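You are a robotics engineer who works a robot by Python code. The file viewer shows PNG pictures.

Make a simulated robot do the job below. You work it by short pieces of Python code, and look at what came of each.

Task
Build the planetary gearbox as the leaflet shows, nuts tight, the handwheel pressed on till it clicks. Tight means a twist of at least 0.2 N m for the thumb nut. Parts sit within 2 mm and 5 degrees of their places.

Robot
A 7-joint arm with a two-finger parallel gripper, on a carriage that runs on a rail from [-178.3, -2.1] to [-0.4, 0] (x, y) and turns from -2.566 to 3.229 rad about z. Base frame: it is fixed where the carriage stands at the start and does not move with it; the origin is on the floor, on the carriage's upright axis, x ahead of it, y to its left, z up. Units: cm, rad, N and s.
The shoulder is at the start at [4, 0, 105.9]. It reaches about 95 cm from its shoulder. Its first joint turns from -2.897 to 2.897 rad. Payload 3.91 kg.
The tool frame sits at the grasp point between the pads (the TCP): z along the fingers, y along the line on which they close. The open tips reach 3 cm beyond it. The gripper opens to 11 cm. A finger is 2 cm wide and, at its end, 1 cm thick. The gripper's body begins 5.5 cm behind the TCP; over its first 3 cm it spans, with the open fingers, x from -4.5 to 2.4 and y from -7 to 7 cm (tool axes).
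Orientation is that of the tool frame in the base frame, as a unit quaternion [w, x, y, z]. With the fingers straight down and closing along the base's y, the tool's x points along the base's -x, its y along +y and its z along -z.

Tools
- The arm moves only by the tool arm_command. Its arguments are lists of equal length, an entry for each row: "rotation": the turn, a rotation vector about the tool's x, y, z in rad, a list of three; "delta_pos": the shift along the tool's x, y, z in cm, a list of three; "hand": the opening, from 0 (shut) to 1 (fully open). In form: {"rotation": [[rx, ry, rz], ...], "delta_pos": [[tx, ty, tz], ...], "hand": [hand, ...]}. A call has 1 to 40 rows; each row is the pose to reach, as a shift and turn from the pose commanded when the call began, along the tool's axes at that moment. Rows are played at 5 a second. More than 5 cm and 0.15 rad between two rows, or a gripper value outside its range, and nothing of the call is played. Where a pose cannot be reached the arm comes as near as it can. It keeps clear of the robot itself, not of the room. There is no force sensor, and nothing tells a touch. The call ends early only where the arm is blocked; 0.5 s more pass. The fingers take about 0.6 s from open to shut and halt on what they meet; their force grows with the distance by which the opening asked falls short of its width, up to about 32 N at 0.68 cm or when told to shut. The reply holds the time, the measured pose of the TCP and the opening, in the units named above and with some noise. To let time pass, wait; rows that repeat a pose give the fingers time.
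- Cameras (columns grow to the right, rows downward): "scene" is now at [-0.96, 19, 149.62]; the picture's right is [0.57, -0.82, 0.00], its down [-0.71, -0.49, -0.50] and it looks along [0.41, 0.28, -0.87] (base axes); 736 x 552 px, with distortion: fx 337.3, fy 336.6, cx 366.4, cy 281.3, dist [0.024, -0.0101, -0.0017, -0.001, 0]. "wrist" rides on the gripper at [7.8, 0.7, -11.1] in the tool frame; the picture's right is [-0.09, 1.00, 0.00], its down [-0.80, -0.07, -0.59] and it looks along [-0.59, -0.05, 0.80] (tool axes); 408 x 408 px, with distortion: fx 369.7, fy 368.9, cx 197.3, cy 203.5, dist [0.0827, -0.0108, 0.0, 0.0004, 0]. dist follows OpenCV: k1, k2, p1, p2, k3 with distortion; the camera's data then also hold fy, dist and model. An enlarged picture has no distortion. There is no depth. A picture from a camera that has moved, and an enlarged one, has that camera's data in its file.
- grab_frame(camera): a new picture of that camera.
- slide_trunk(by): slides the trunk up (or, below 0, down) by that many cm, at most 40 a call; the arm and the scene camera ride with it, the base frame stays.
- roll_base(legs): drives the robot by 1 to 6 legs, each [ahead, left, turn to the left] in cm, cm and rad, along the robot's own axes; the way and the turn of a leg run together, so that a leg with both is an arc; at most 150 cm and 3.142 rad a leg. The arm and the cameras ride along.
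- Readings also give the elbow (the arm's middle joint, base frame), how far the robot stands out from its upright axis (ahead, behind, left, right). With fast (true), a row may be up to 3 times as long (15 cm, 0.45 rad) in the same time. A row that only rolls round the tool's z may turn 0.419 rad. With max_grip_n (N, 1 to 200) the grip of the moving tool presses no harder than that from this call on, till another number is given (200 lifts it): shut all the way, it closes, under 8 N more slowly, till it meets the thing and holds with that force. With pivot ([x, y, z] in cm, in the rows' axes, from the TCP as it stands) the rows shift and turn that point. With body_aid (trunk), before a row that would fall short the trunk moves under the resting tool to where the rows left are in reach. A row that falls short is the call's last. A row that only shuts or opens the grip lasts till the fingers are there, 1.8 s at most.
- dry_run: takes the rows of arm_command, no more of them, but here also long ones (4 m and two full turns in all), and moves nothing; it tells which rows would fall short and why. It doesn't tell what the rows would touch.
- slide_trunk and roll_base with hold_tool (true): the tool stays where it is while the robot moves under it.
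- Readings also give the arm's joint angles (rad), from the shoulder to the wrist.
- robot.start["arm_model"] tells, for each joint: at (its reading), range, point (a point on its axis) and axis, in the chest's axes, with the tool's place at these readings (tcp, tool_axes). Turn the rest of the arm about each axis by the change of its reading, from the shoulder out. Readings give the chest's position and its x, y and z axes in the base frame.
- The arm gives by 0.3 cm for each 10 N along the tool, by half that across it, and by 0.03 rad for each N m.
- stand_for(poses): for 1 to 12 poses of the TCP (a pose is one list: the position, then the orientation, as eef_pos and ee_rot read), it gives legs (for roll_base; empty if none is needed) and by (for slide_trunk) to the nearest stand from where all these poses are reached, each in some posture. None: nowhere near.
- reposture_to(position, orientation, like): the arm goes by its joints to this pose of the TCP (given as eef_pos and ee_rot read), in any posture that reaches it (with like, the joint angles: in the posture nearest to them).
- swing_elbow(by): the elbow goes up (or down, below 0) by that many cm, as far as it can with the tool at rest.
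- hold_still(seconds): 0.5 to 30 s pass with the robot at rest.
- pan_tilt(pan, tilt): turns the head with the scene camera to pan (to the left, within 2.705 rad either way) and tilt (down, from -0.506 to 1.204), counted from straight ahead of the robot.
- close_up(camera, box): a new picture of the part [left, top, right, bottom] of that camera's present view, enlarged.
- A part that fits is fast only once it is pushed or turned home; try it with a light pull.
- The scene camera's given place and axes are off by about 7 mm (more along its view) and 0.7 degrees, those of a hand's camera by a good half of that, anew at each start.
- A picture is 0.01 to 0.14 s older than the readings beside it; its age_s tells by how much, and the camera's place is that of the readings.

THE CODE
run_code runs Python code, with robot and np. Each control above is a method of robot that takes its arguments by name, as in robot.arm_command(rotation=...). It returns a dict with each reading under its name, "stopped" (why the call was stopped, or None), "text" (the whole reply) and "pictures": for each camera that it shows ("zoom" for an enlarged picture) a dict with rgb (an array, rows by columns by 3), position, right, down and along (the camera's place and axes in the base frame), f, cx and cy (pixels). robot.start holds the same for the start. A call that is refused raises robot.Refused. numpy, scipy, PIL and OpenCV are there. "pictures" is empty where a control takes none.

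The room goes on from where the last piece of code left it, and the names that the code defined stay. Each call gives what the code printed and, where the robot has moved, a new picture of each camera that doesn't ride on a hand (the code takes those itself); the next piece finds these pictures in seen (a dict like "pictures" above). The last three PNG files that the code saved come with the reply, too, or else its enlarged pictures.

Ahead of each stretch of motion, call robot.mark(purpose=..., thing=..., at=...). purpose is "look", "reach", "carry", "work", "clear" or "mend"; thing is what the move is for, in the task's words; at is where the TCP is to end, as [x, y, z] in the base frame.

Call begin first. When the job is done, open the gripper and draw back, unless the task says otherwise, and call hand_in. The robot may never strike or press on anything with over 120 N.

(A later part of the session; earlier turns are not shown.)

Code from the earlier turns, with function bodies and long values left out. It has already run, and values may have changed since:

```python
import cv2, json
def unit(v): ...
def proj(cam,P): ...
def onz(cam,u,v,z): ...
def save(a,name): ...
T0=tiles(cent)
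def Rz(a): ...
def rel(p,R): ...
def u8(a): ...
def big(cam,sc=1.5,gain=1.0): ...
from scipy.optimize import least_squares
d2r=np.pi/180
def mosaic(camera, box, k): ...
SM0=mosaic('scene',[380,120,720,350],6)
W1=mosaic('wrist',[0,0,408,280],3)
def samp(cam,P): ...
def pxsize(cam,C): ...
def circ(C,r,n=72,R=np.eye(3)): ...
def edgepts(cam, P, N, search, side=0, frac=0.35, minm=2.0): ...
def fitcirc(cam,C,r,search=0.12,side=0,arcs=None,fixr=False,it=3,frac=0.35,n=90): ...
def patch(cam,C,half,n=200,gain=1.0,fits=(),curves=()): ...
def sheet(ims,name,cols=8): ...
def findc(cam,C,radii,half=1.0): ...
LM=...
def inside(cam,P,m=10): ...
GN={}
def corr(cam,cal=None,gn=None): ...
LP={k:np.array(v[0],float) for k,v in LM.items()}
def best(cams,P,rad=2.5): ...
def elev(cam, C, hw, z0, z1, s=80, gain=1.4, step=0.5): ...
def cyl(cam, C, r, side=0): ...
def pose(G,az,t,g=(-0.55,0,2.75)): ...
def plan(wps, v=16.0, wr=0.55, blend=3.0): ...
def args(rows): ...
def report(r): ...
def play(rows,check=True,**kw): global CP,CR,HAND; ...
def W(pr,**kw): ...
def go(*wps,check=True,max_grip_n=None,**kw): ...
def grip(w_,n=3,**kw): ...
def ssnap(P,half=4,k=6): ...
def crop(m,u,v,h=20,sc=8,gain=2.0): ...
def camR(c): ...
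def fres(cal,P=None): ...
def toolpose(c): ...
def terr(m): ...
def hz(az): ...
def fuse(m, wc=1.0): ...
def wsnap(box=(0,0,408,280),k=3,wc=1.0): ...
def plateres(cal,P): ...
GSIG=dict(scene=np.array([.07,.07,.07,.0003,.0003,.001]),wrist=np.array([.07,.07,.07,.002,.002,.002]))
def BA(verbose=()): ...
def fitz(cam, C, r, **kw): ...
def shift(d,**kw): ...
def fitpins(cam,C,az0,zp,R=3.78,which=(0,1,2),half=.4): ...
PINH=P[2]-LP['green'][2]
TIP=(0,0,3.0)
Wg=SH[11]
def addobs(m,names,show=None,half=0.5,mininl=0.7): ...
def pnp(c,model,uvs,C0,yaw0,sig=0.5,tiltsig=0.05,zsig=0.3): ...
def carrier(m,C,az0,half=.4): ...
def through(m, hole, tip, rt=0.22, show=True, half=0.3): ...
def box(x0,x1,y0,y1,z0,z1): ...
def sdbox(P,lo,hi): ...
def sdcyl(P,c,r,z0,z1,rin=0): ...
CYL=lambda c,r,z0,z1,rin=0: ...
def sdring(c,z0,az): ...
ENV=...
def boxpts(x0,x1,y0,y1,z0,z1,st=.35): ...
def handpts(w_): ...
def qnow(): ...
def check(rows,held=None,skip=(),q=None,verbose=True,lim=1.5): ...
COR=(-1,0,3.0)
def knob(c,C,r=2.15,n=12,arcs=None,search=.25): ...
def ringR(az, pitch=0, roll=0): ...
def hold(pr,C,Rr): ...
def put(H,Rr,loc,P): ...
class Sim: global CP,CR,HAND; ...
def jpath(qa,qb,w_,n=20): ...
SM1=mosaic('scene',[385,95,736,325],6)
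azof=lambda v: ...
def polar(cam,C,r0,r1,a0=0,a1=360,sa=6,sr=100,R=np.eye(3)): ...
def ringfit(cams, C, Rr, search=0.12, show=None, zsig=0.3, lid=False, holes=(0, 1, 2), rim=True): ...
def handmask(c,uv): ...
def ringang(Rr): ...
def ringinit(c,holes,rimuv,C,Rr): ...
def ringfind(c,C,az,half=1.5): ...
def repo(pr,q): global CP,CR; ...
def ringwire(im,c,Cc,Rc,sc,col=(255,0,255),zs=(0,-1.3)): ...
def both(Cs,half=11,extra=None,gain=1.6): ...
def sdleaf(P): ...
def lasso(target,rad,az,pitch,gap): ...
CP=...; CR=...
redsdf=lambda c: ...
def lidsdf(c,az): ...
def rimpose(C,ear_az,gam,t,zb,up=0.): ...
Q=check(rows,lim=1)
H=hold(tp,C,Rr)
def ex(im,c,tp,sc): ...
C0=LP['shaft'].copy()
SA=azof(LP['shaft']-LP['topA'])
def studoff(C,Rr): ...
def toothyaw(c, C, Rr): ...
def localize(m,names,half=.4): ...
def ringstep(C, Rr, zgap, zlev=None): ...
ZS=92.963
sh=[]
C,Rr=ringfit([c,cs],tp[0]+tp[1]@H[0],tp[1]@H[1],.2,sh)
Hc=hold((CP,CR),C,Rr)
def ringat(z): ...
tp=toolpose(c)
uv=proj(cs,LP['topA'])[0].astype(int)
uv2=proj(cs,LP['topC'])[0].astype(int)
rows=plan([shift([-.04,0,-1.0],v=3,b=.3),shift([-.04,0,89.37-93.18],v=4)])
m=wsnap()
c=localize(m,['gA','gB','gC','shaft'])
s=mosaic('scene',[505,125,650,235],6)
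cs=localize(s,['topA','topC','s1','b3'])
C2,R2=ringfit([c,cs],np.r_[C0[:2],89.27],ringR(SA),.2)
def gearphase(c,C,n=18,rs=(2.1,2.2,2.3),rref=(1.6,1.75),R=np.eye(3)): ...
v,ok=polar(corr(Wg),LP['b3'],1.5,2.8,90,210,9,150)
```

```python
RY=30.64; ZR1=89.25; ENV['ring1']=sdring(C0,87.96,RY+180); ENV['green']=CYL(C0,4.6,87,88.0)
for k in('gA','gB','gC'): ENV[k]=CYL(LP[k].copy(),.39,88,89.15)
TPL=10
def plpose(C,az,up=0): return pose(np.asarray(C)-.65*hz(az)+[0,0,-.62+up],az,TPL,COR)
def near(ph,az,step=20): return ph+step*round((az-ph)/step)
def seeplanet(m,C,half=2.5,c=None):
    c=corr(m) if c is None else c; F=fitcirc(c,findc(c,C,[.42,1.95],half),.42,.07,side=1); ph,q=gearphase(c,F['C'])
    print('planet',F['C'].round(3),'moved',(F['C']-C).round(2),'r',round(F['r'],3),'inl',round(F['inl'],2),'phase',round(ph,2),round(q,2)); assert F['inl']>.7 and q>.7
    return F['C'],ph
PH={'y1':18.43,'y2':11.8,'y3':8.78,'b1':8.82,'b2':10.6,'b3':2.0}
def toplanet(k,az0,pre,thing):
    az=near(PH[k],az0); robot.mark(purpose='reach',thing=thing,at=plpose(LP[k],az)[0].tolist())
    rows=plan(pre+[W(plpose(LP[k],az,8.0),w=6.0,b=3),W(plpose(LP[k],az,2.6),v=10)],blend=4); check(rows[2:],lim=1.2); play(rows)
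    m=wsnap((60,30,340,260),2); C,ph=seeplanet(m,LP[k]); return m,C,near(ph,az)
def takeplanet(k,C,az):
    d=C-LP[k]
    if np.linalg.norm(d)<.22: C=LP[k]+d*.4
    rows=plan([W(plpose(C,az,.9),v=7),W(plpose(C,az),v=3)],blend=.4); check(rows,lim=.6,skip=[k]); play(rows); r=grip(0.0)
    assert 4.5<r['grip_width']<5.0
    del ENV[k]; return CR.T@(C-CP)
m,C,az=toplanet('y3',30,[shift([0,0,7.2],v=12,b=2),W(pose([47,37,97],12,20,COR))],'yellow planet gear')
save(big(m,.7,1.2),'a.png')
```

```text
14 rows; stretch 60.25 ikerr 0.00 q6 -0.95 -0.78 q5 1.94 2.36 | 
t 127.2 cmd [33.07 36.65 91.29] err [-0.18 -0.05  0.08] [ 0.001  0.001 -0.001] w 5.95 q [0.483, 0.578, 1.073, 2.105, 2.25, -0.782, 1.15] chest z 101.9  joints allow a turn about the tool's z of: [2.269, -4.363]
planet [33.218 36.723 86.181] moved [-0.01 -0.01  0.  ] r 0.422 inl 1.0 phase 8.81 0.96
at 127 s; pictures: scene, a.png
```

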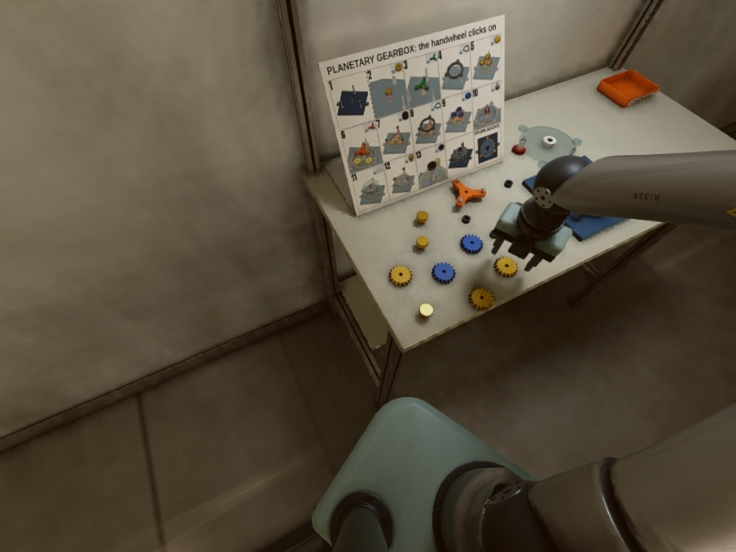

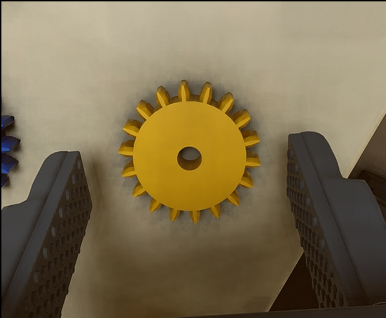

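```python
PLPTS=np.vstack([circ([0,0,z_],r_,40) for z_ in(0,-.6,-1.2) for r_ in(2.45,1.5)])
def carryplanet(gp,pin,az,ztop,thing,via=None):
    robot.mark(purpose='carry',thing=thing,at=pose(np.r_[pin[:2],ztop+.55],az,TPL,gp)[0].tolist())
    heldp=gp+PLPTS@CR; Ph=np.r_[pin[:2],ztop+1.2+.9]
    P0=CP+CR@gp; a0=azof(CR[:,0]); a0=(a0+180)%360-180
    wps=[W(pose(np.r_[P0[:2],92],a0,TPL,gp),v=12,b=3),W(pose(np.r_[(pin+.55*unit(np.r_[(P0-pin)[:2],0])*np.linalg.norm((P0-pin)[:2]))[:2],96.0],(a0+az)/2,TPL,gp),b=4),W(pose(np.r_[pin[:2],95.8],az,TPL,gp),b=1.8),W(pose(Ph,az,TPL,gp),v=6)]
    rows=plan(wps); check(rows[1:],heldp,lim=.9); play(rows)
def heldplanet(m,c,gp):
    tp=toolpose(c); C,ph=seeplanet(m,tp[0]+tp[1]@gp,.5,c)
    # size and tilt from the root circle between the teeth
    a=(ph+10+np.arange(18)[:,None]*20+np.array([-2.5,0,2.5])).ravel()*d2r; N=np.c_[np.cos(a),np.sin(a),0*a]; d=edgepts(c,C+1.95*N,N,.1,-1); k=np.isfinite(d)&~handmask(c,proj(c,C+1.95*N))
    A=np.c_[N[:,:2],a*0+1][k]; x=least_squares(lambda x:A@x-d[k],np.zeros(3),loss='cauchy',f_scale=.008); print('root circle',(1.95+x.x[2]).round(3),x.x[:2].round(3),'rms',np.median(np.abs(x.fun)).round(4),'in tool',(tp[1].T@(C-tp[0])).round(2),gp.round(2))
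    return C,ph
c=corr(m); heldplanet(m,c,toolpose(c)[1].T@(C-toolpose(c)[0]))
gp=takeplanet('y3',C,az)
carryplanet(gp,LP['gB'],10.6,89.25,'yellow planet gear')
m=wsnap(); c=localize(m,['gA','gC','shaft','topB']); terr(m); C,ph=heldplanet(m,c,gp); print('offset',(C-LP['gB']).round(3)); save(big(m,.7,1.2),'a.png')
```

```text
planet [33.218 36.723 86.181] moved [-0. -0.  0.] r 0.422 inl 1.0 phase 8.81 0.96
root circle 1.943 [0.002 0.001] rms 0.0023 in tool [-0.65  0.03  5.11] [-0.65  0.03  5.11]
4 rows; stretch 43.17 ikerr 0.00 q6 -0.76 -0.73 q5 2.17 2.22 | fingers-table 0.56@3
t 128.3 cmd [33.06 36.64 88.69] err [-0.01 -0.04  0.01] [ 0.001  0.001 -0.002] w 5.95 q [0.431, 0.613, 1.005, 2.121, 2.182, -0.737, 1.21] chest z 101.9  joints allow a turn about the tool's z of: [2.269, -4.363]
t 129.3 cmd [33.06 36.64 88.69] err [ 0.03 -0.08  0.03] [ 0.001  0.001 -0.002] w 4.7 q [0.431, 0.613, 1.005, 2.121, 2.182, -0.735, 1.208] chest z 101.9  joints allow a turn about the tool's z of: [2.269, -4.363]
17 rows; stretch 72.62 ikerr 0.00 q6 -1.41 -0.79 q5 2.24 2.33 | held-shaft 0.87@15
t 133.4 cmd [65.2  43.3  93.86] err [-0.12  0.07 -0.06] [-0.004 -0.001 -0.002] w 4.7 q [0.161, 1.157, 0.852, 0.719, 2.26, -1.34, 0.707] chest z 101.9  joints allow a turn about the tool's z of: [2.443, -3.665]
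localized on ['shaft', 'topB'] [-0.009  0.007  0.039  0.     0.    -0.   ] res 0.2
track err at tips [-0.126  0.081  0.019] [-0.004  -0.0012 -0.0034]
planet [65.322 43.435 91.369] moved [0.07 0.02 0.  ] r 0.422 inl 1.0 phase 10.71 0.92
root circle 1.934 [ 0.002 -0.   ] rms 0.0022 in tool [-0.19 -0.    2.51] [-0.25 -0.    2.5 ]
offset [-0.061  0.098  2.222]
at 133 s; pictures: scene, a.png
```

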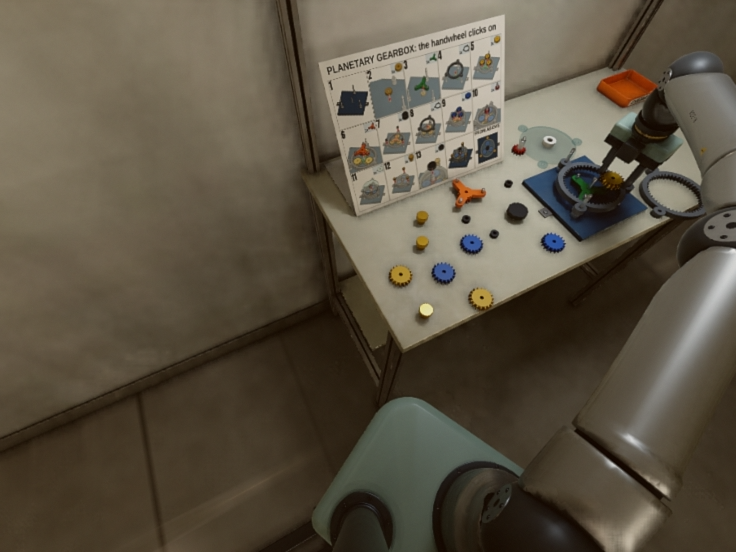

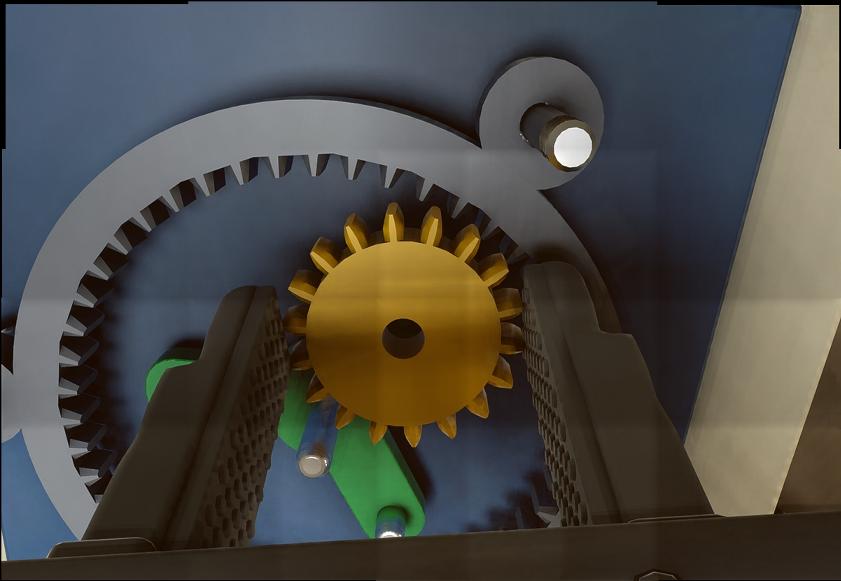

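```python
RROOT=1.940
def heldplanet(m,c,gp):
    tp=toolpose(c); C,ph=seeplanet(m,tp[0]+tp[1]@gp,.5,c)
    a=(ph+10+np.arange(18)[:,None]*20+np.array([-2.5,0,2.5])).ravel()*d2r; N=np.c_[np.cos(a),np.sin(a),0*a]; d=edgepts(c,C+1.95*N,N,.1,-1); k=np.isfinite(d)&~handmask(c,proj(c,C+1.95*N))
    A=np.c_[N[:,:2],a*0+1][k]; x=least_squares(lambda x:A@x-d[k],np.zeros(3),loss='cauchy',f_scale=.008); rr=1.95+x.x[2]
    C=c['position']+(C-c['position'])*RROOT/rr; print('  root',rr.round(3),'rms',np.median(np.abs(x.fun)).round(4),'in tool',(tp[1].T@(C-tp[0])).round(2),gp.round(2))
    return C,ph
def trim(C,ph,aim,z,tooth,wgt=1.0):
    dphi=((tooth-ph+10)%20-10); dphi=dphi if abs(dphi)>.5 else 0; d=(np.r_[aim[:2],z]-C)*[wgt,wgt,1]
    print('trim',d.round(3),round(dphi,2)); Rr=Rz(dphi*d2r); return (C+d+Rr@(CP-C),Rr@CR)
def meshplanet(gp,pin,ztop,tooth,marks,m,c):
    aim=pin-.06*unit((pin-C0)*[1,1,0])
    C,ph=heldplanet(m,c,gp); go(W(trim(C,ph,aim,ztop+1.2+.2,tooth,.8),v=2.5))
    m=wsnap(); c=localize(m,marks); C,ph=heldplanet(m,c,gp); p1_=trim(C,ph,aim,ztop+1.2+.08,tooth); p2_=trim(C,ph,(aim+pin)/2,ztop+.70,tooth)
    go(W(p1_,v=1,b=.03),W(p2_,v=1.2))
    m=wsnap(); c=localize(m,marks); C,ph=heldplanet(m,c,gp); print('in mesh: off pin',(C-pin)[:2].round(3),'top above ring',(C[2]-ztop).round(2)); return m
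m=meshplanet(gp,LP['gB'],ZR1,RY-60,['gA','gC','shaft','topB'],m,c); save(big(m,.7,1.2),'a.png')
```

```text
planet [65.322 43.435 91.369] moved [0.07 0.02 0.  ] r 0.422 inl 1.0 phase 10.71 0.92
  root 1.934 rms 0.0022 in tool [-0.21 -0.01  2.55] [-0.25 -0.    2.5 ]
trim [ 0.019 -0.055 -0.676] 0
t 134.2 cmd [65.22 43.25 93.18] err [-0.18  0.11  0.07] [-0.004 -0.001 -0.002] w 4.7 q [0.168, 1.161, 0.85, 0.738, 2.257, -1.326, 0.714] chest z 101.9  joints allow a turn about the tool's z of: [2.443, -3.665]
localized on ['shaft', 'topB'] [-0.07   0.003  0.011  0.     0.001 -0.   ] res 0.1
planet [65.281 43.346 90.702] moved [0.07 0.02 0.  ] r 0.422 inl 1.0 phase 10.75 0.93
  root 1.934 rms 0.0022 in tool [-0.21 -0.01  2.55] [-0.25 -0.    2.5 ]
trim [ 0.065  0.02  -0.128] 0
trim [ 0.091  0.005 -0.708] 0
t 135.5 cmd [65.31 43.25 92.47] err [-0.09  0.16 -0.02] [-0.004 -0.001 -0.002] w 4.7 q [0.168, 1.171, 0.848, 0.738, 2.253, -1.316, 0.714] chest z 101.9  joints allow a turn about the tool's z of: [2.443, -3.665]
localized on ['shaft', 'topB'] [-0.066 -0.008  0.052  0.     0.001 -0.   ] res 0.1
planet [65.415 43.369 89.982] moved [0.07 0.02 0.  ] r 0.421 inl 1.0 phase 10.7 0.93
  root 1.934 rms 0.0024 in tool [-0.21 -0.01  2.55] [-0.25 -0.    2.5 ]
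in mesh: off pin [0.017 0.032] top above ring 0.69
at 135 s; pictures: scene, a.png
```

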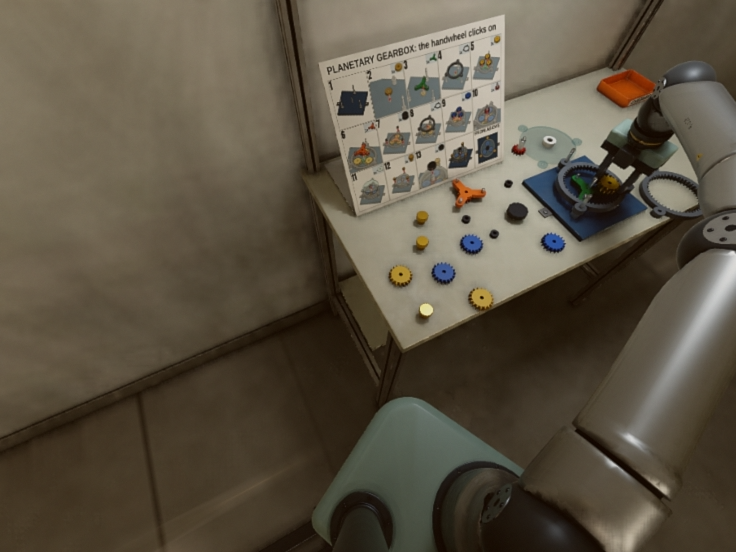

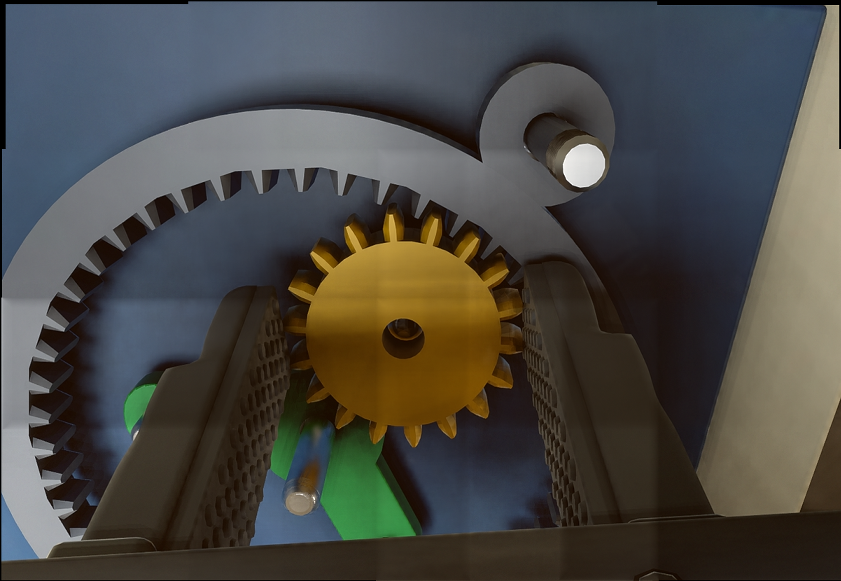

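```python
def seat(m,c,C):
    C,ph=seeplanet(m,C,.5,c)
    a=(ph+10+np.arange(18)[:,None]*20+np.array([-2.5,0,2.5])).ravel()*d2r; N=np.c_[np.cos(a),np.sin(a),0*a]; d=edgepts(c,C+1.95*N,N,.13,-1); k=np.isfinite(d)&~handmask(c,proj(c,C+1.95*N))
    A=np.c_[N[:,:2],a*0+1][k]; x=least_squares(lambda x:A@x-d[k],np.zeros(3),loss='cauchy',f_scale=.008); C=c['position']+(C-c['position'])*RROOT/(1.95+x.x[2])
    print('  seated at',C.round(3),'radius',np.hypot(*(C-C0)[:2]).round(3),'azimuth',azof(C-C0).round(2),'rms',np.median(np.abs(x.fun)).round(4)); return C,ph
def letgo(pin,ztop,marks,thing):
    robot.mark(purpose='clear',thing=thing,at=(CP+[0,0,6]).tolist()); grip(5.6,3)
    m=wsnap(); c=localize(m,marks); C,ph=seat(m,c,np.r_[pin[:2],ztop]); return m,c,C,ph
m,c,C,ph=letgo(LP['gB'],ZR1,['shaft','topB'],'yellow planet gear'); save(big(m,.7,1.2),'a.png')
```

```text
t 136.4 cmd [65.31 43.25 92.47] err [-0.09  0.16 -0.03] [-0.004 -0.001 -0.002] w 5.63 q [0.168, 1.171, 0.848, 0.738, 2.253, -1.316, 0.714] chest z 101.9  joints allow a turn about the tool's z of: [2.443, -3.665]
localized on ['topB'] [-0.067 -0.017  0.011 -0.     0.001 -0.   ] res 0.1
planet [65.587 43.26  89.25 ] moved [ 0.2  -0.08  0.  ] r 0.419 inl 1.0 phase 10.66 0.91
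  seated at [65.534 43.258 89.093] radius 3.893 azimuth 331.0 rms 0.0115
at 136 s; pictures: scene, a.png
```

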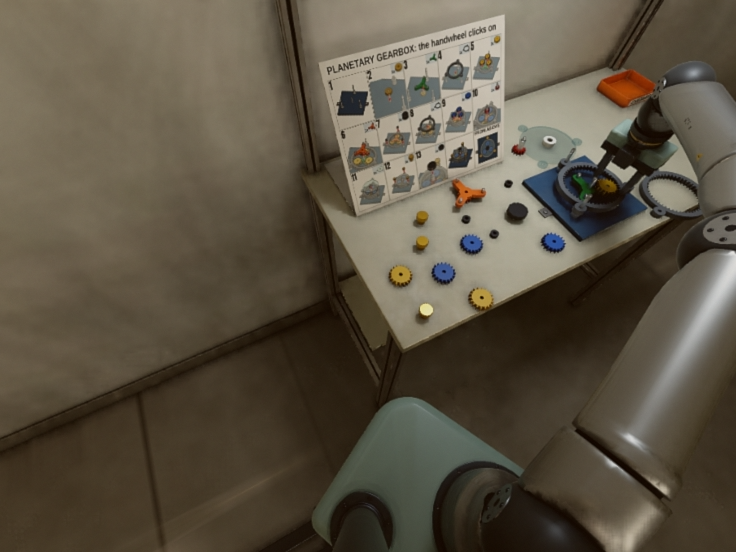

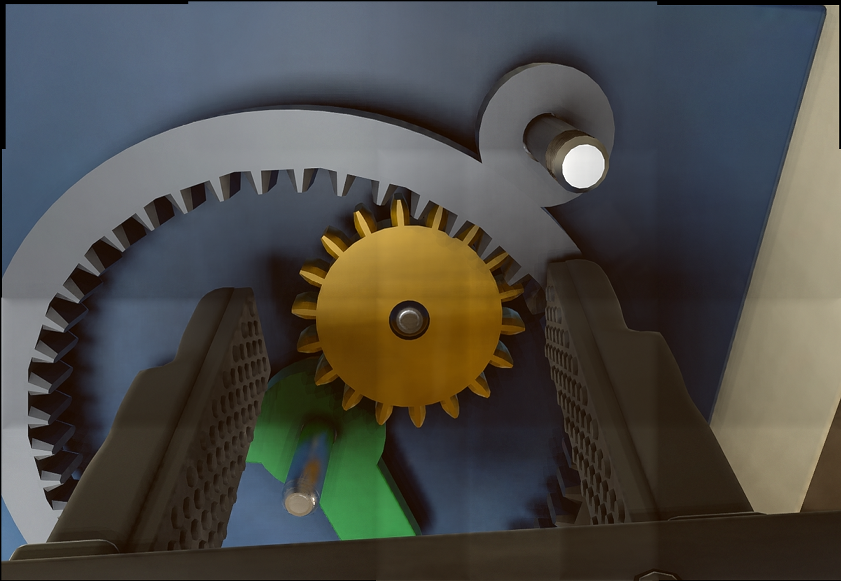

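```python
ENV['pB']=CYL(C.copy(),2.45,88,89.25)
m,C,az=toplanet('y2',35,[shift([0,0,5.5],v=12,b=2),W(pose([50,37,96.5],20,12,COR))],'yellow planet gear')
def splate(marks=('topA','topB','topC','s1')):
    s=mosaic('scene',[500,140,640,235],6); s['grp']='S%d'%s['id']; return s,localize(s,marks)
s,cs=splate(); ims=[]
for k in('gA','gC'):
    P=LP[k]+.13*hz(330)+[0,0,.2]; F=fitcirc(cs,findc(cs,P,[.22],.25),.22,.06,side=-1); print(k,F['C'].round(2),(F['C']-LP[k]).round(2),round(F['inl'],2)); ims.append(patch(cs,P,.8,200,1.3,[F],[P]))
ims.append(patch(cs,np.r_[C0[:2],89.25],8,200,1.5)); sheet(ims,'a.png')
```

```text
18 rows; stretch 71.96 ikerr 0.00 q6 -1.39 -0.63 q5 2.28 2.53 | 
t 140.8 cmd [23.96 32.73 91.29] err [ 0.01 -0.16  0.06] [ 0. -0.  0.] w 6.02 q [0.538, 0.36, 1.18, 2.37, 2.356, -0.62, 1.196] chest z 101.89  joints allow a turn about the tool's z of: [2.269, -4.712]
planet [24.118 32.84  86.184] moved [-0.    0.02  0.  ] r 0.421 inl 1.0 phase 11.71 0.95
localized on ['topC', 's1'] [ 0.005  0.004  0.009  0.    -0.     0.   ] res 0.1
gA [58.92 43.23 89.35] [ 0.01 -0.04  0.2 ] 0.82
gC [62.19 48.83 89.35] [ 0.08 -0.06  0.2 ] 0.86
at 141 s; pictures: scene, a.png
```

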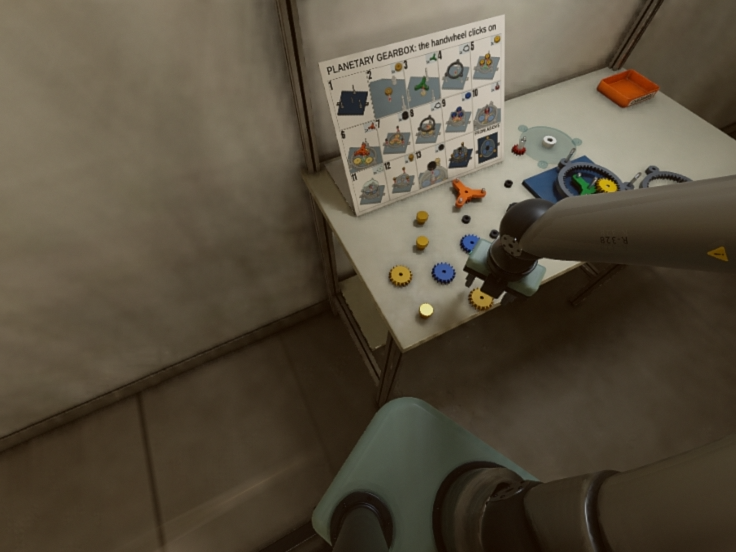

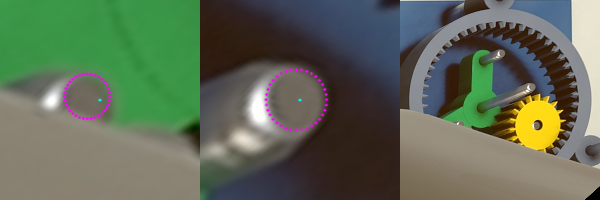

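```python
gp=takeplanet('y2',C,az); pin=np.array([62.15,48.88,89.3]); MK=['shaft','topC','topB']
carryplanet(gp,pin,50.6,ZR1+.05,'yellow planet gear')
m=wsnap(); c=localize(m,MK)
m=meshplanet(gp,pin,ZR1+.03,RY+60,MK,m,c); save(big(m,.6,1.2),'a.png')
```

```text
4 rows; stretch 34.87 ikerr 0.00 q6 -0.61 -0.58 q5 2.23 2.31 | fingers-table 0.56@3
t 142.0 cmd [23.96 32.73 88.69] err [ 0.01 -0.05  0.13] [ 0.    -0.     0.002] w 6.02 q [0.422, 0.408, 1.059, 2.384, 2.239, -0.576, 1.306] chest z 101.89  joints allow a turn about the tool's z of: [2.269, -4.712]
t 143.0 cmd [23.96 32.73 88.69] err [ 0.01 -0.05  0.12] [ 0.    -0.     0.002] w 4.74 q [0.422, 0.408, 1.059, 2.386, 2.239, -0.576, 1.306] chest z 101.89  joints allow a turn about the tool's z of: [2.269, -4.712]
19 rows; stretch 73.04 ikerr 0.00 q6 -1.43 -0.65 q5 2.22 2.45 | 
t 147.4 cmd [62.03 48.74 93.91] err [ 0.15  0.02 -0.1 ] [ 0.002 -0.002  0.001] w 4.74 q [0.119, 1.215, 1.0, 0.661, 2.222, -1.358, 0.054] chest z 101.88  joints allow a turn about the tool's z of: [3.142, -2.967]
localized on ['topC'] [-0.004 -0.01   0.001 -0.     0.     0.   ] res 0.0
planet [62.242 48.943 91.349] moved [0.03 0.03 0.  ] r 0.42 inl 1.0 phase 10.43 0.93
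  root 1.928 rms 0.0023 in tool [-0.26 -0.01  2.59] [-0.25 -0.    2.5 ]
trim [-0.054 -0.081 -0.579] 0
t 148.1 cmd [61.98 48.66 93.33] err [-0.03  0.08 -0.06] [ 0.002 -0.001 -0.002] w 4.74 q [0.129, 1.215, 0.998, 0.689, 2.22, -1.34, 0.065] chest z 101.87  joints allow a turn about the tool's z of: [2.967, -3.142]
localized on ['topC'] [ 0.011 -0.027 -0.006 -0.    -0.     0.   ] res 0.0
planet [62.134 48.865 90.748] moved [0.03 0.03 0.  ] r 0.42 inl 1.0 phase 10.5 0.94
  root 1.928 rms 0.0025 in tool [-0.25 -0.01  2.59] [-0.25 -0.    2.5 ]
trim [ 0.04  -0.024 -0.099] 0
trim [ 0.04   0.006 -0.679] 0
t 148.9 cmd [62.02 48.66 92.65] err [-0.08  0.06  0.03] [ 0.002 -0.002  0.001] w 4.74 q [0.131, 1.22, 0.997, 0.698, 2.218, -1.332, 0.068] chest z 101.88  joints allow a turn about the tool's z of: [2.967, -3.142]
localized on ['topC'] [ 0.    -0.005 -0.    -0.    -0.     0.   ] res 0.0
planet [62.12  48.88  90.169] moved [0.03 0.04 0.  ] r 0.42 inl 1.0 phase 10.48 0.93
  root 1.928 rms 0.0023 in tool [-0.26 -0.01  2.59] [-0.25 -0.    2.5 ]
in mesh: off pin [-0.055 -0.021] top above ring 0.8
at 149 s; pictures: scene, a.png
```

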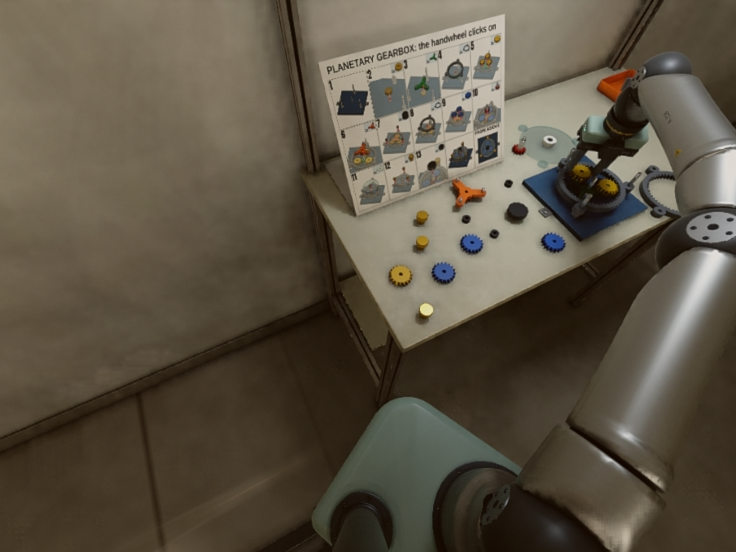

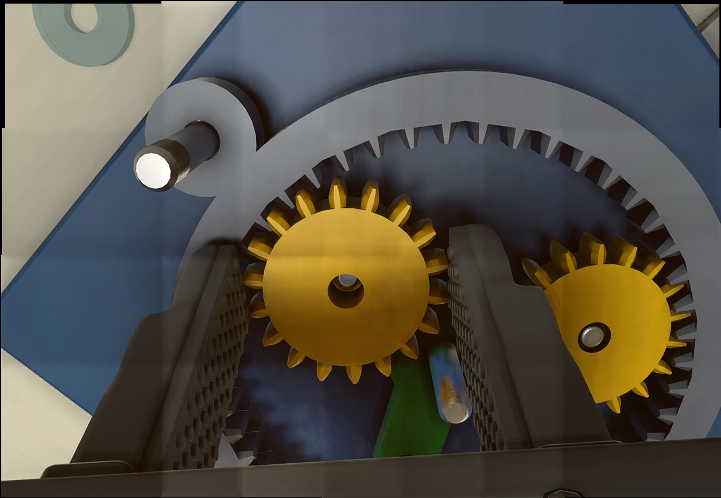

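```python
m,c,C,ph=letgo(LP['gC'],ZR1,['topC'],'yellow planet gear'); ENV['pC']=CYL(C.copy(),2.45,88,89.25); CB,phB=seat(m,c,np.r_[LP['gB'][:2],ZR1]); m_=m
m,C,az=toplanet('y1',58,[shift([0,0,5.5],v=12,b=2),W(pose([48,46,96.5],52,10,COR))],'yellow planet gear')
s,cs=splate(); P=LP['gA']; Q=findc(cs,P+[0,0,.1],[.22],.4); F=fitcirc(cs,Q,.22,.06,side=-1); print(F['C'].round(2),(F['C']-P).round(2),round(F['inl'],2))
sheet([cv2.resize(big(m_,1,1.2),(435,300),interpolation=cv2.INTER_AREA)[:,60:360],patch(cs,P,.8,300,1.3,[F],[P]),patch(cs,np.r_[C0[:2],89.25],8,300,1.5)],'a.png')
```

```text
t 150.3 cmd [62.02 48.66 92.65] err [-0.08  0.05  0.02] [ 0.002 -0.002  0.001] w 5.63 q [0.131, 1.22, 0.997, 0.698, 2.218, -1.332, 0.068] chest z 101.88  joints allow a turn about the tool's z of: [2.967, -3.142]
localized on ['topC'] [ 0.001 -0.001 -0.    -0.    -0.     0.   ] res 0.0
planet [62.076 48.924 89.25 ] moved [-0.03  0.03  0.  ] r 0.42 inl 1.0 phase 10.45 0.94
  seated at [62.06  48.911 89.19 ] radius 3.766 azimuth 91.04 rms 0.0025
planet [65.385 43.429 89.25 ] moved [0.   0.09 0.  ] r 0.42 inl 0.47 phase 8.6 0.96
Traceback (most recent call last):
  File "code83", line 2, in <module>
    m,c,C,ph=letgo(LP['gC'],ZR1,['topC'],'yellow planet gear'); ENV['pC']=CYL(C.copy(),2.45,88,89.25); CB,phB=seat(m,c,np.r_[LP['gB'][:2],ZR1]); m_=m
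                                                                                                              ~~~~^^^^^^^^^^^^^^^^^^^^^^^^^^^^^
  File "code80", line 3, in seat
    C,ph=seeplanet(m,C,.5,c)
         ~~~~~~~~~^^^^^^^^^^
  File "code77", line 9, in seeplanet
    print('planet',F['C'].round(3),'moved',(F['C']-C).round(2),'r',round(F['r'],3),'inl',round(F['inl'],2),'phase',round(ph,2),round(q,2)); assert F['inl']>.7 and q>.7
                                                                                                                                                   ^^^^^^^^^^^^^^^^^^^^
AssertionError
at 150 s; pictures: scene, 892_zoom.png, 893_zoom.png, 894_zoom.png
```

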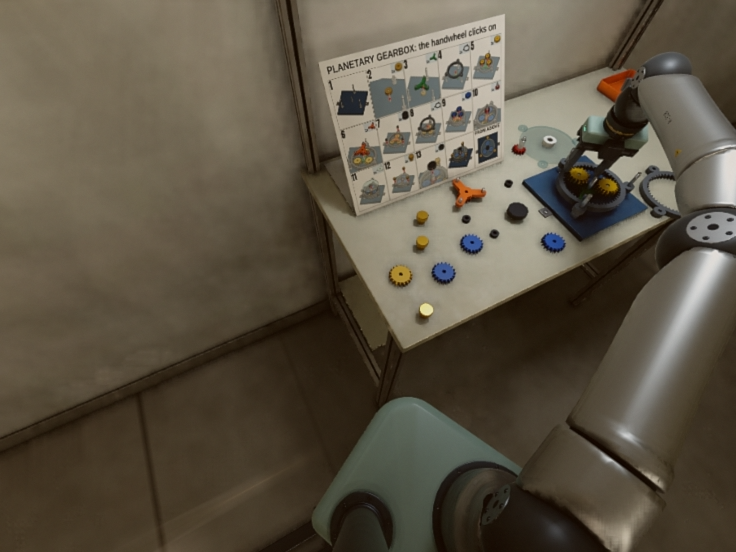

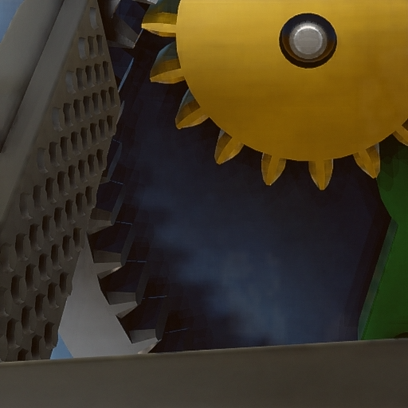

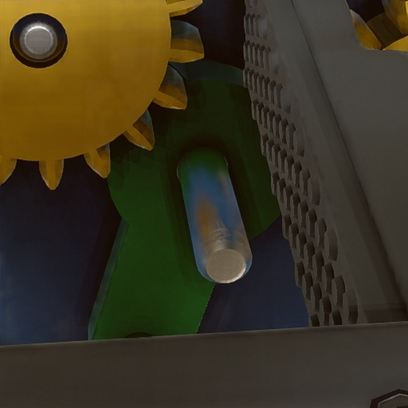

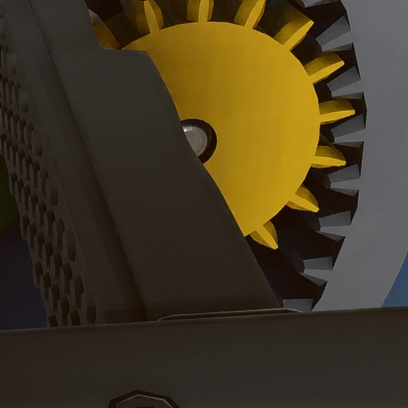

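```python
m,C,az=toplanet('y1',58,[shift([0,0,5.5],v=12,b=2),W(pose([48,46,96.5],52,10,COR))],'yellow planet gear')
s,cs=splate(); P=LP['gA']; Q=findc(cs,P+[0,0,.03],[.22],.4); F=fitcirc(cs,Q,.22,.06,side=-1); print(F['C'].round(2),(F['C']-P).round(2),round(F['inl'],2))
sheet([patch(cs,P,.8,300,1.3,[F],[P]),patch(cs,np.r_[C0[:2],89.25],8,300,1.5)],'a.png')
```

```text
20 rows; stretch 72.36 ikerr 0.00 q6 -1.41 -0.76 q5 2.23 2.38 | 
t 155.3 cmd [12.22 44.3  91.29] err [ 0.03 -0.01  0.07] [-0.    -0.003  0.004] w 6.02 q [0.049, 0.548, 1.134, 2.176, 2.239, -0.759, 1.159] chest z 101.91  joints allow a turn about the tool's z of: [2.269, -4.363]
planet [12.255 44.474 86.184] moved [-0.06  0.02  0.  ] r 0.421 inl 1.0 phase 18.17 0.95
Traceback (most recent call last):
  File "code81", line 5, in splate
    s=mosaic('scene',[500,140,640,235],6); s['grp']='S%d'%s['id']; return s,localize(s,marks)
                                                                            ~~~~~~~~^^^^^^^^^
  File "code74", line 20, in localize
    s=least_squares(f,np.zeros(6),x_scale=sg); GN[m['grp']]=s.x; print('localized on',[k for k,_ in ob],s.x.round(3),'res',np.abs(s.fun[:-6]).max().round(1)); return corr(m)
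  File "code74", line 19, in <lambda>
    f=lambda x:np.r_[((proj(corr(m,gn=x),P)-U)/.6).ravel(),x/sg]
                       ~~~~^^^^^^^^^^^^^^^^
  File "code2", line 12, in proj
    P=np.atleast_2d(np.asarray(P,float))-np.array(cam['position'])
      ~~~~~~~~~~~~~~~~~~~~~~~~~~~~~~~~~~^~~~~~~~~~~~~~~~~~~~~~~~~~
ValueError: operands could not be broadcast together with shapes (1,0) (3,)
at 155 s; pictures: scene, 905_zoom.png, 906_zoom.png, 907_zoom.png
```

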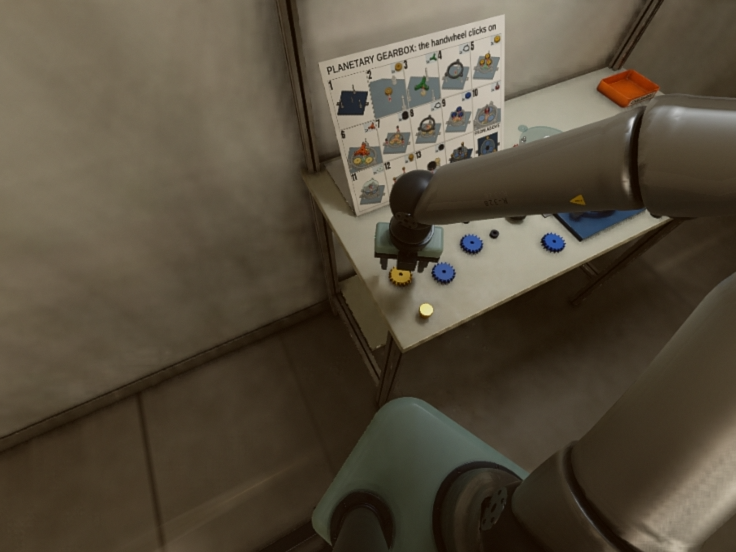

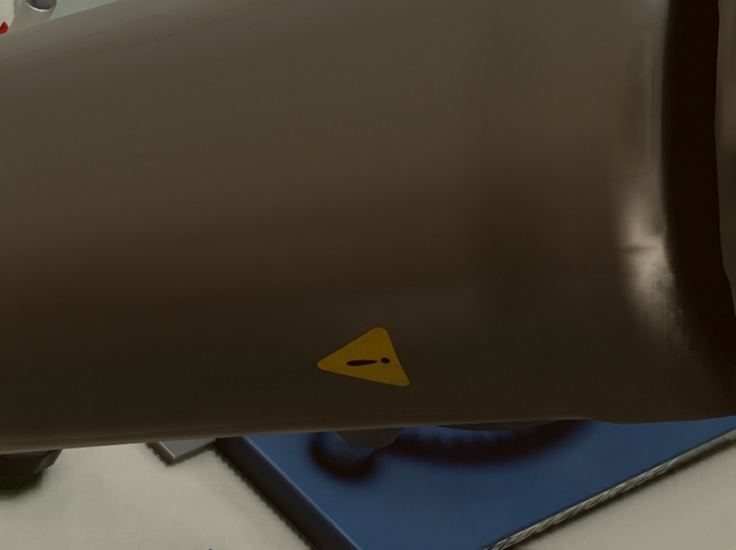

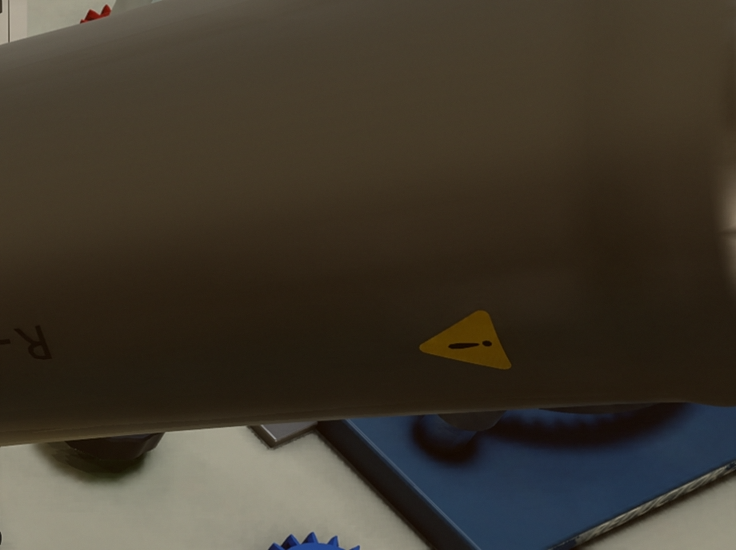

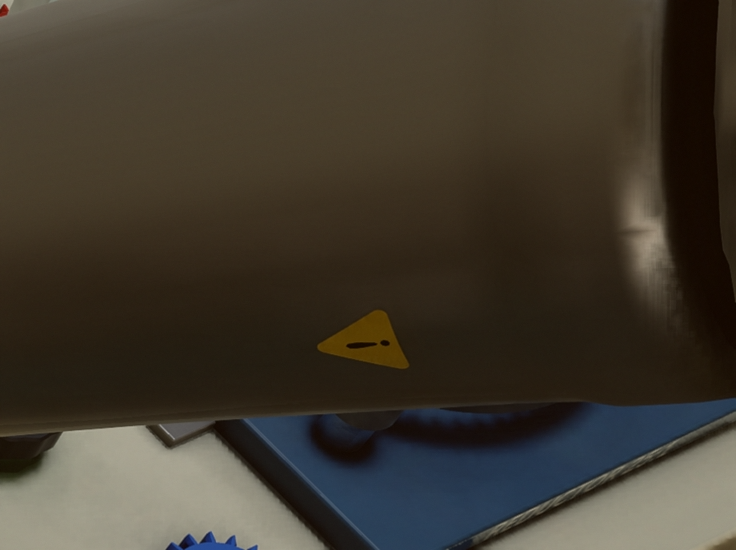

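```python
def dot(): save(np.zeros((8,8,3)),'a.png')
_loc=localize
def localize(m,names,half=.4):
    try: return _loc(m,names,half)
    except ValueError: print('no landmark seen'); GN.pop(m['grp'],None); return corr(m)
dot()
gp=takeplanet('y1',C,az); MK=['shaft','topA','topB','topC']
carryplanet(gp,LP['gA'],30.6,ZR1,'yellow planet gear')
m=wsnap(); c=localize(m,MK); save(big(m,.6,1.2),'a.png')
def pinsfrom(c,z,which):
    out={}
    for k,a in which.items():
        P=np.r_[(C0+3.75*hz(a))[:2],z]
        if inside(c,circ(P,.4)): F=fitcirc(c,findc(c,P,[.22],.3),.22,.06,side=-1); print(k,F['C'].round(3),'r',np.hypot(*(F['C']-C0)[:2]).round(3),'az',azof(F['C']-C0).round(2),round(F['inl'],2)); out[k]=F['C']
    return out
pp=pinsfrom(c,89.15,dict(B=331,C=91))
```

```text
4 rows; stretch 40.85 ikerr 0.00 q6 -0.74 -0.71 q5 2.15 2.21 | fingers-table 0.56@3
t 156.7 cmd [12.19 44.31 88.69] err [-0.13 -0.06  0.06] [-0.001 -0.003 -0.003] w 6.02 q [-0.023, 0.583, 1.051, 2.196, 2.159, -0.71, 1.241] chest z 101.91  joints allow a turn about the tool's z of: [2.269, -4.538]
t 157.7 cmd [12.19 44.31 88.69] err [-0.13 -0.07  0.04] [-0.001 -0.003 -0.003] w 4.71 q [-0.023, 0.583, 1.051, 2.196, 2.159, -0.71, 1.241] chest z 101.91  joints allow a turn about the tool's z of: [2.269, -4.538]
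21 rows; stretch 67.14 ikerr 0.00 q6 -1.25 -0.77 q5 2.26 2.37 | 
t 162.6 cmd [58.75 43.17 93.86] err [-0.06 -0.05  0.02] [ 0.002  0.001 -0.002] w 4.71 q [0.304, 1.009, 0.92, 1.14, 2.283, -1.173, 0.545] chest z 101.81  joints allow a turn about the tool's z of: [2.618, -3.665]
localized on ['shaft'] [ 0.023 -0.041 -0.003 -0.    -0.     0.   ] res 0.1
C [62.037 48.828 89.15 ] r 3.684 az 91.42 1.0
at 163 s; pictures: scene, a.png
```

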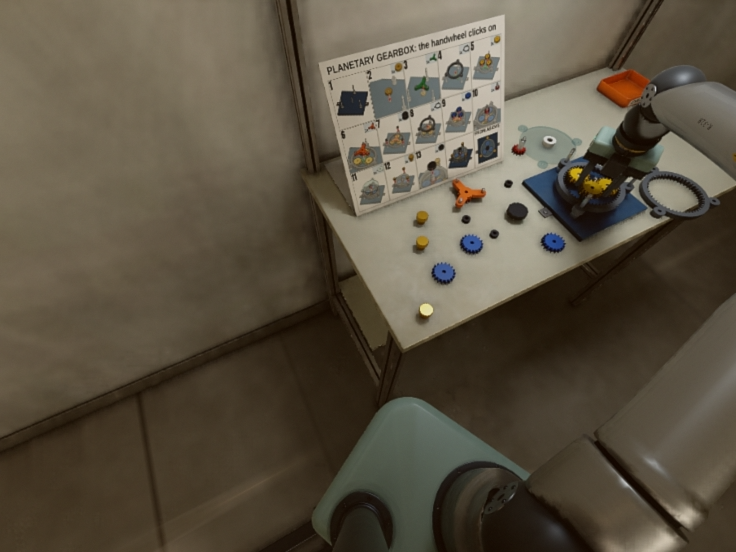

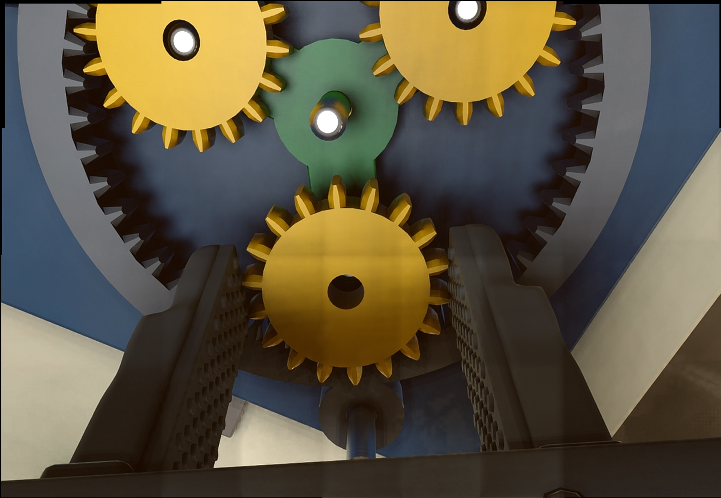

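```python
pB=onz(c,466/.6,9.5/.6,89.15); pC=pp['C']; pin=pC+Rz(-60*d2r)@(pB-pC); ctr=(pB+pC+pin)/3; phi=azof(pin-ctr)-180-RY
print(pB,np.linalg.norm(pB-pC),pin,ctr-C0,phi)
phi=azof(pin-C0)-180-RY
m=meshplanet(gp,pin,ZR1,RY-1.667*phi,MK,m,c); save(big(m,.5,1.2),'a.png')
```

```text
[65.34779239 43.35154724 89.15      ] 6.399628683995924 [58.94945938 43.22277584 89.15      ] [-0.01704171 -0.01098678 -2.02156921] 0.5129662651371092
planet [58.942 43.215 91.34 ] moved [0.02 0.01 0.  ] r 0.424 inl 0.96 phase 10.81 0.9
  root 1.948 rms 0.0021 in tool [-0.2   0.    2.45] [-0.25  0.    2.5 ]
trim [ 0.031  0.025 -0.749] -1.04
t 163.2 cmd [58.78 43.2  93.11] err [-0.02 -0.01 -0.01] [0.003 0.001 0.   ] w 4.71 q [0.297, 1.016, 0.913, 1.143, 2.279, -1.164, 0.565] chest z 101.81  joints allow a turn about the tool's z of: [2.618, -3.665]
localized on ['shaft'] [-0.038  0.044  0.005  0.001  0.    -0.   ] res 0.1
planet [58.895 43.38  90.617] moved [0.02 0.01 0.  ] r 0.424 inl 1.0 phase 9.87 0.9
  root 1.948 rms 0.0023 in tool [-0.19  0.    2.45] [-0.25  0.    2.5 ]
trim [ 0.085 -0.134 -0.147] 0
trim [ 0.06  -0.15  -0.727] 0
t 164.3 cmd [58.84 43.05 92.38] err [-0.04 -0.05  0.01] [0.003 0.001 0.   ] w 4.71 q [0.3, 1.023, 0.908, 1.152, 2.274, -1.148, 0.569] chest z 101.81  joints allow a turn about the tool's z of: [2.618, -3.665]
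localized on ['shaft'] [-0.009  0.01   0.001  0.     0.    -0.   ] res 0.0
planet [58.963 43.213 89.873] moved [0.02 0.01 0.  ] r 0.425 inl 1.0 phase 9.9 0.88
  root 1.948 rms 0.0021 in tool [-0.19  0.    2.45] [-0.25  0.    2.5 ]
in mesh: off pin [ 0.033 -0.002] top above ring 0.68
at 164 s; pictures: scene, a.png
```

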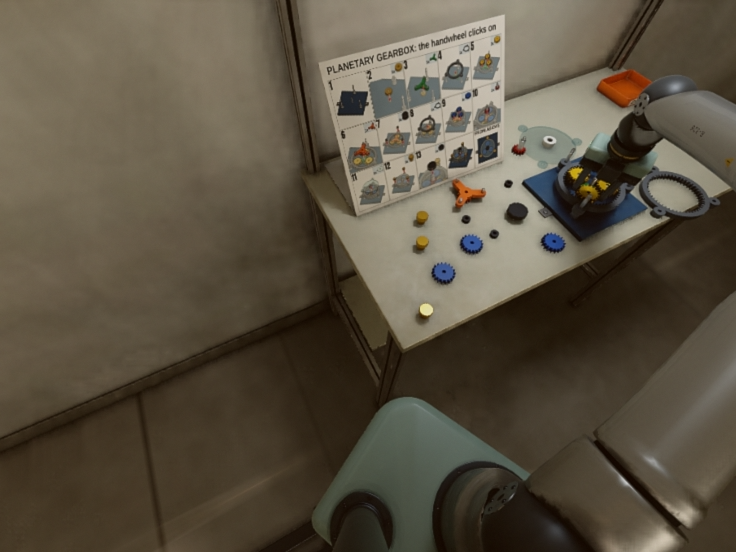

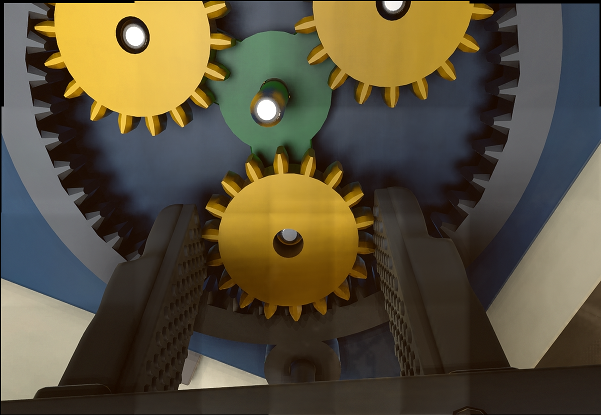

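```python
m,c,C,ph=letgo(pin,ZR1,['shaft'],'yellow planet gear'); ENV['pA']=CYL(C.copy(),2.45,88,89.25)
def sunphase(c,z,aa):
    # the turn that a 12-tooth sun needs (azimuth of a gap) for each planet
    out=[]
    for a_ in aa:
        P=np.r_[(C0+3.75*hz(a_))[:2],z]; F=fitcirc(c,findc(c,P,[1.94],.25),1.94,.06,side=-1,fixr=True); ph,q=gearphase(c,F['C']); al=azof(F['C']-C0)
        dl=(ph-(al+180)+10)%20-10; g=al-dl*18/12; out.append(g%30); print('planet az',round(al,2),'r',np.hypot(*(F['C']-C0)[:2]).round(3),'phase',round(ph,2),round(q,2),'sun gap at',round(g%30,2))
    return out
sg=sunphase(c,89.22,(211,331,91))
ims=[]; OC=LP['orange']
for q in (SM0,SM1):
    cc=corr(q); Fp=fitpins(cc,OC,210,OC[2]+PINH,3.75,half=.6); print([(round(azof(F['C']-OC)%120,2),round(np.hypot(*(F['C']-OC)[:2]),2)) for F in Fp.values()],OC)
for q in (W1,SM0,T0['orange']):
    cc=corr(q); ims.append(patch(cc,np.r_[OC[:2],85.0],3.2,330,2.0,curves=[np.array([np.r_[OC[:2],85.0]+1.7*hz(a_) for a_ in np.arange(0,360,30)])]))
sheet(ims,'a.png')
```

```text
t 165.3 cmd [58.84 43.05 92.38] err [-0.04 -0.05  0.01] [0.003 0.001 0.   ] w 5.63 q [0.3, 1.023, 0.908, 1.152, 2.274, -1.148, 0.569] chest z 101.81  joints allow a turn about the tool's z of: [2.618, -3.665]
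localized on ['shaft'] [-0.009  0.009  0.001  0.     0.    -0.   ] res 0.0
planet [58.997 43.228 89.25 ] moved [0.05 0.01 0.  ] r 0.42 inl 1.0 phase 10.29 0.96
  seated at [58.978 43.222 89.192] radius 3.692 azimuth 211.4 rms 0.0022
planet az 211.43 r 3.681 phase 10.28 0.96 sun gap at 3.16
planet az 331.58 r 3.729 phase 8.67 0.96 sun gap at 5.95
planet az 91.23 r 3.718 phase 10.39 0.96 sun gap at 2.47
[(np.float64(92.86), np.float64(3.67)), (np.float64(93.31), np.float64(3.76)), (np.float64(92.67), np.float64(3.83))] [36.67056761 57.08137798 87.22661295]
[(np.float64(92.41), np.float64(3.66)), (np.float64(94.13), np.float64(3.77)), (np.float64(85.46), np.float64(3.65))] [36.67056761 57.08137798 87.22661295]
at 165 s; pictures: scene, a.png
```

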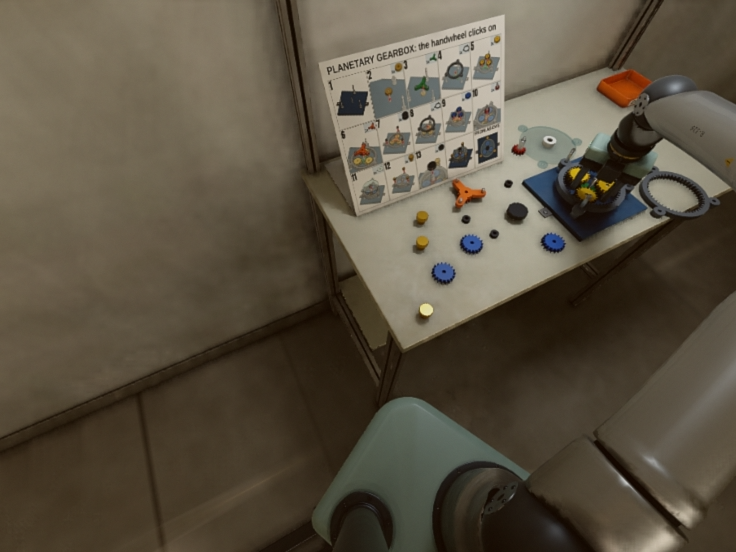

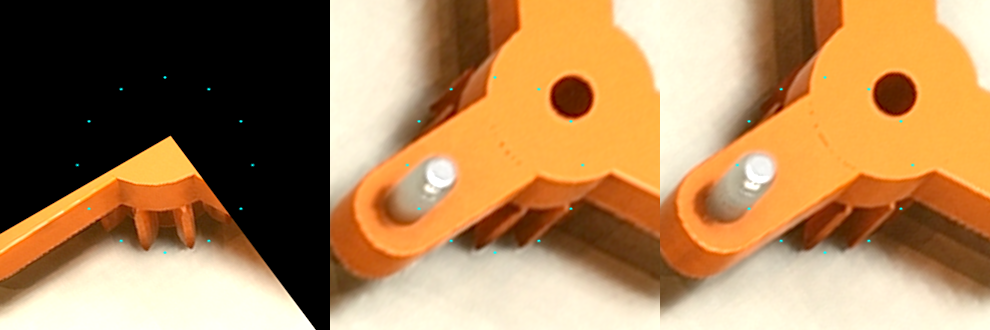

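```python
dot()
oa=33.0; zc=OC[2]-.88+.10
def armpose(C,az,up=0): return pose(np.r_[(C-2.55*hz(az))[:2],zc+np.sin(15*d2r)+up],az,15,TIP)
robot.mark(purpose='reach',thing='orange carrier',at=armpose(OC,oa)[0].tolist())
rows=plan([shift([0,0,5.2],v=12,b=2),W(armpose(OC+[5,-2.5,0],oa,8.0),w=3.5),W(armpose(OC,oa,3.2),v=10)],blend=4); check(rows[2:],lim=1.2); play(rows)
m=wsnap(); terr(m); C_=findc(corr(m),OC,[.42,1.6],2.0); x=carrier(m,C_,oa+180); save(big(m,.5,1.2),'a.png')
```

```text
12 rows; stretch 66.54 ikerr 0.00 q6 -1.22 -0.98 q5 2.18 2.31 | 
t 168.7 cmd [33.88 55.27 92.8 ] err [-0.14 -0.02  0.03] [ 0.001  0.005 -0.001] w 3.54 q [0.003, 0.819, 0.915, 1.573, 2.176, -0.984, 1.15] chest z 101.79  joints allow a turn about the tool's z of: [2.269, -4.189]
track err at tips [-0.055  0.014  0.016] [ 0.0007  0.0019 -0.0034]
carrier [36.644 57.115 87.261] yaw 212.78 tilt [-0.31 -0.16] res 0.1 [0, 1, 2]
at 169 s; pictures: scene, a.png
```

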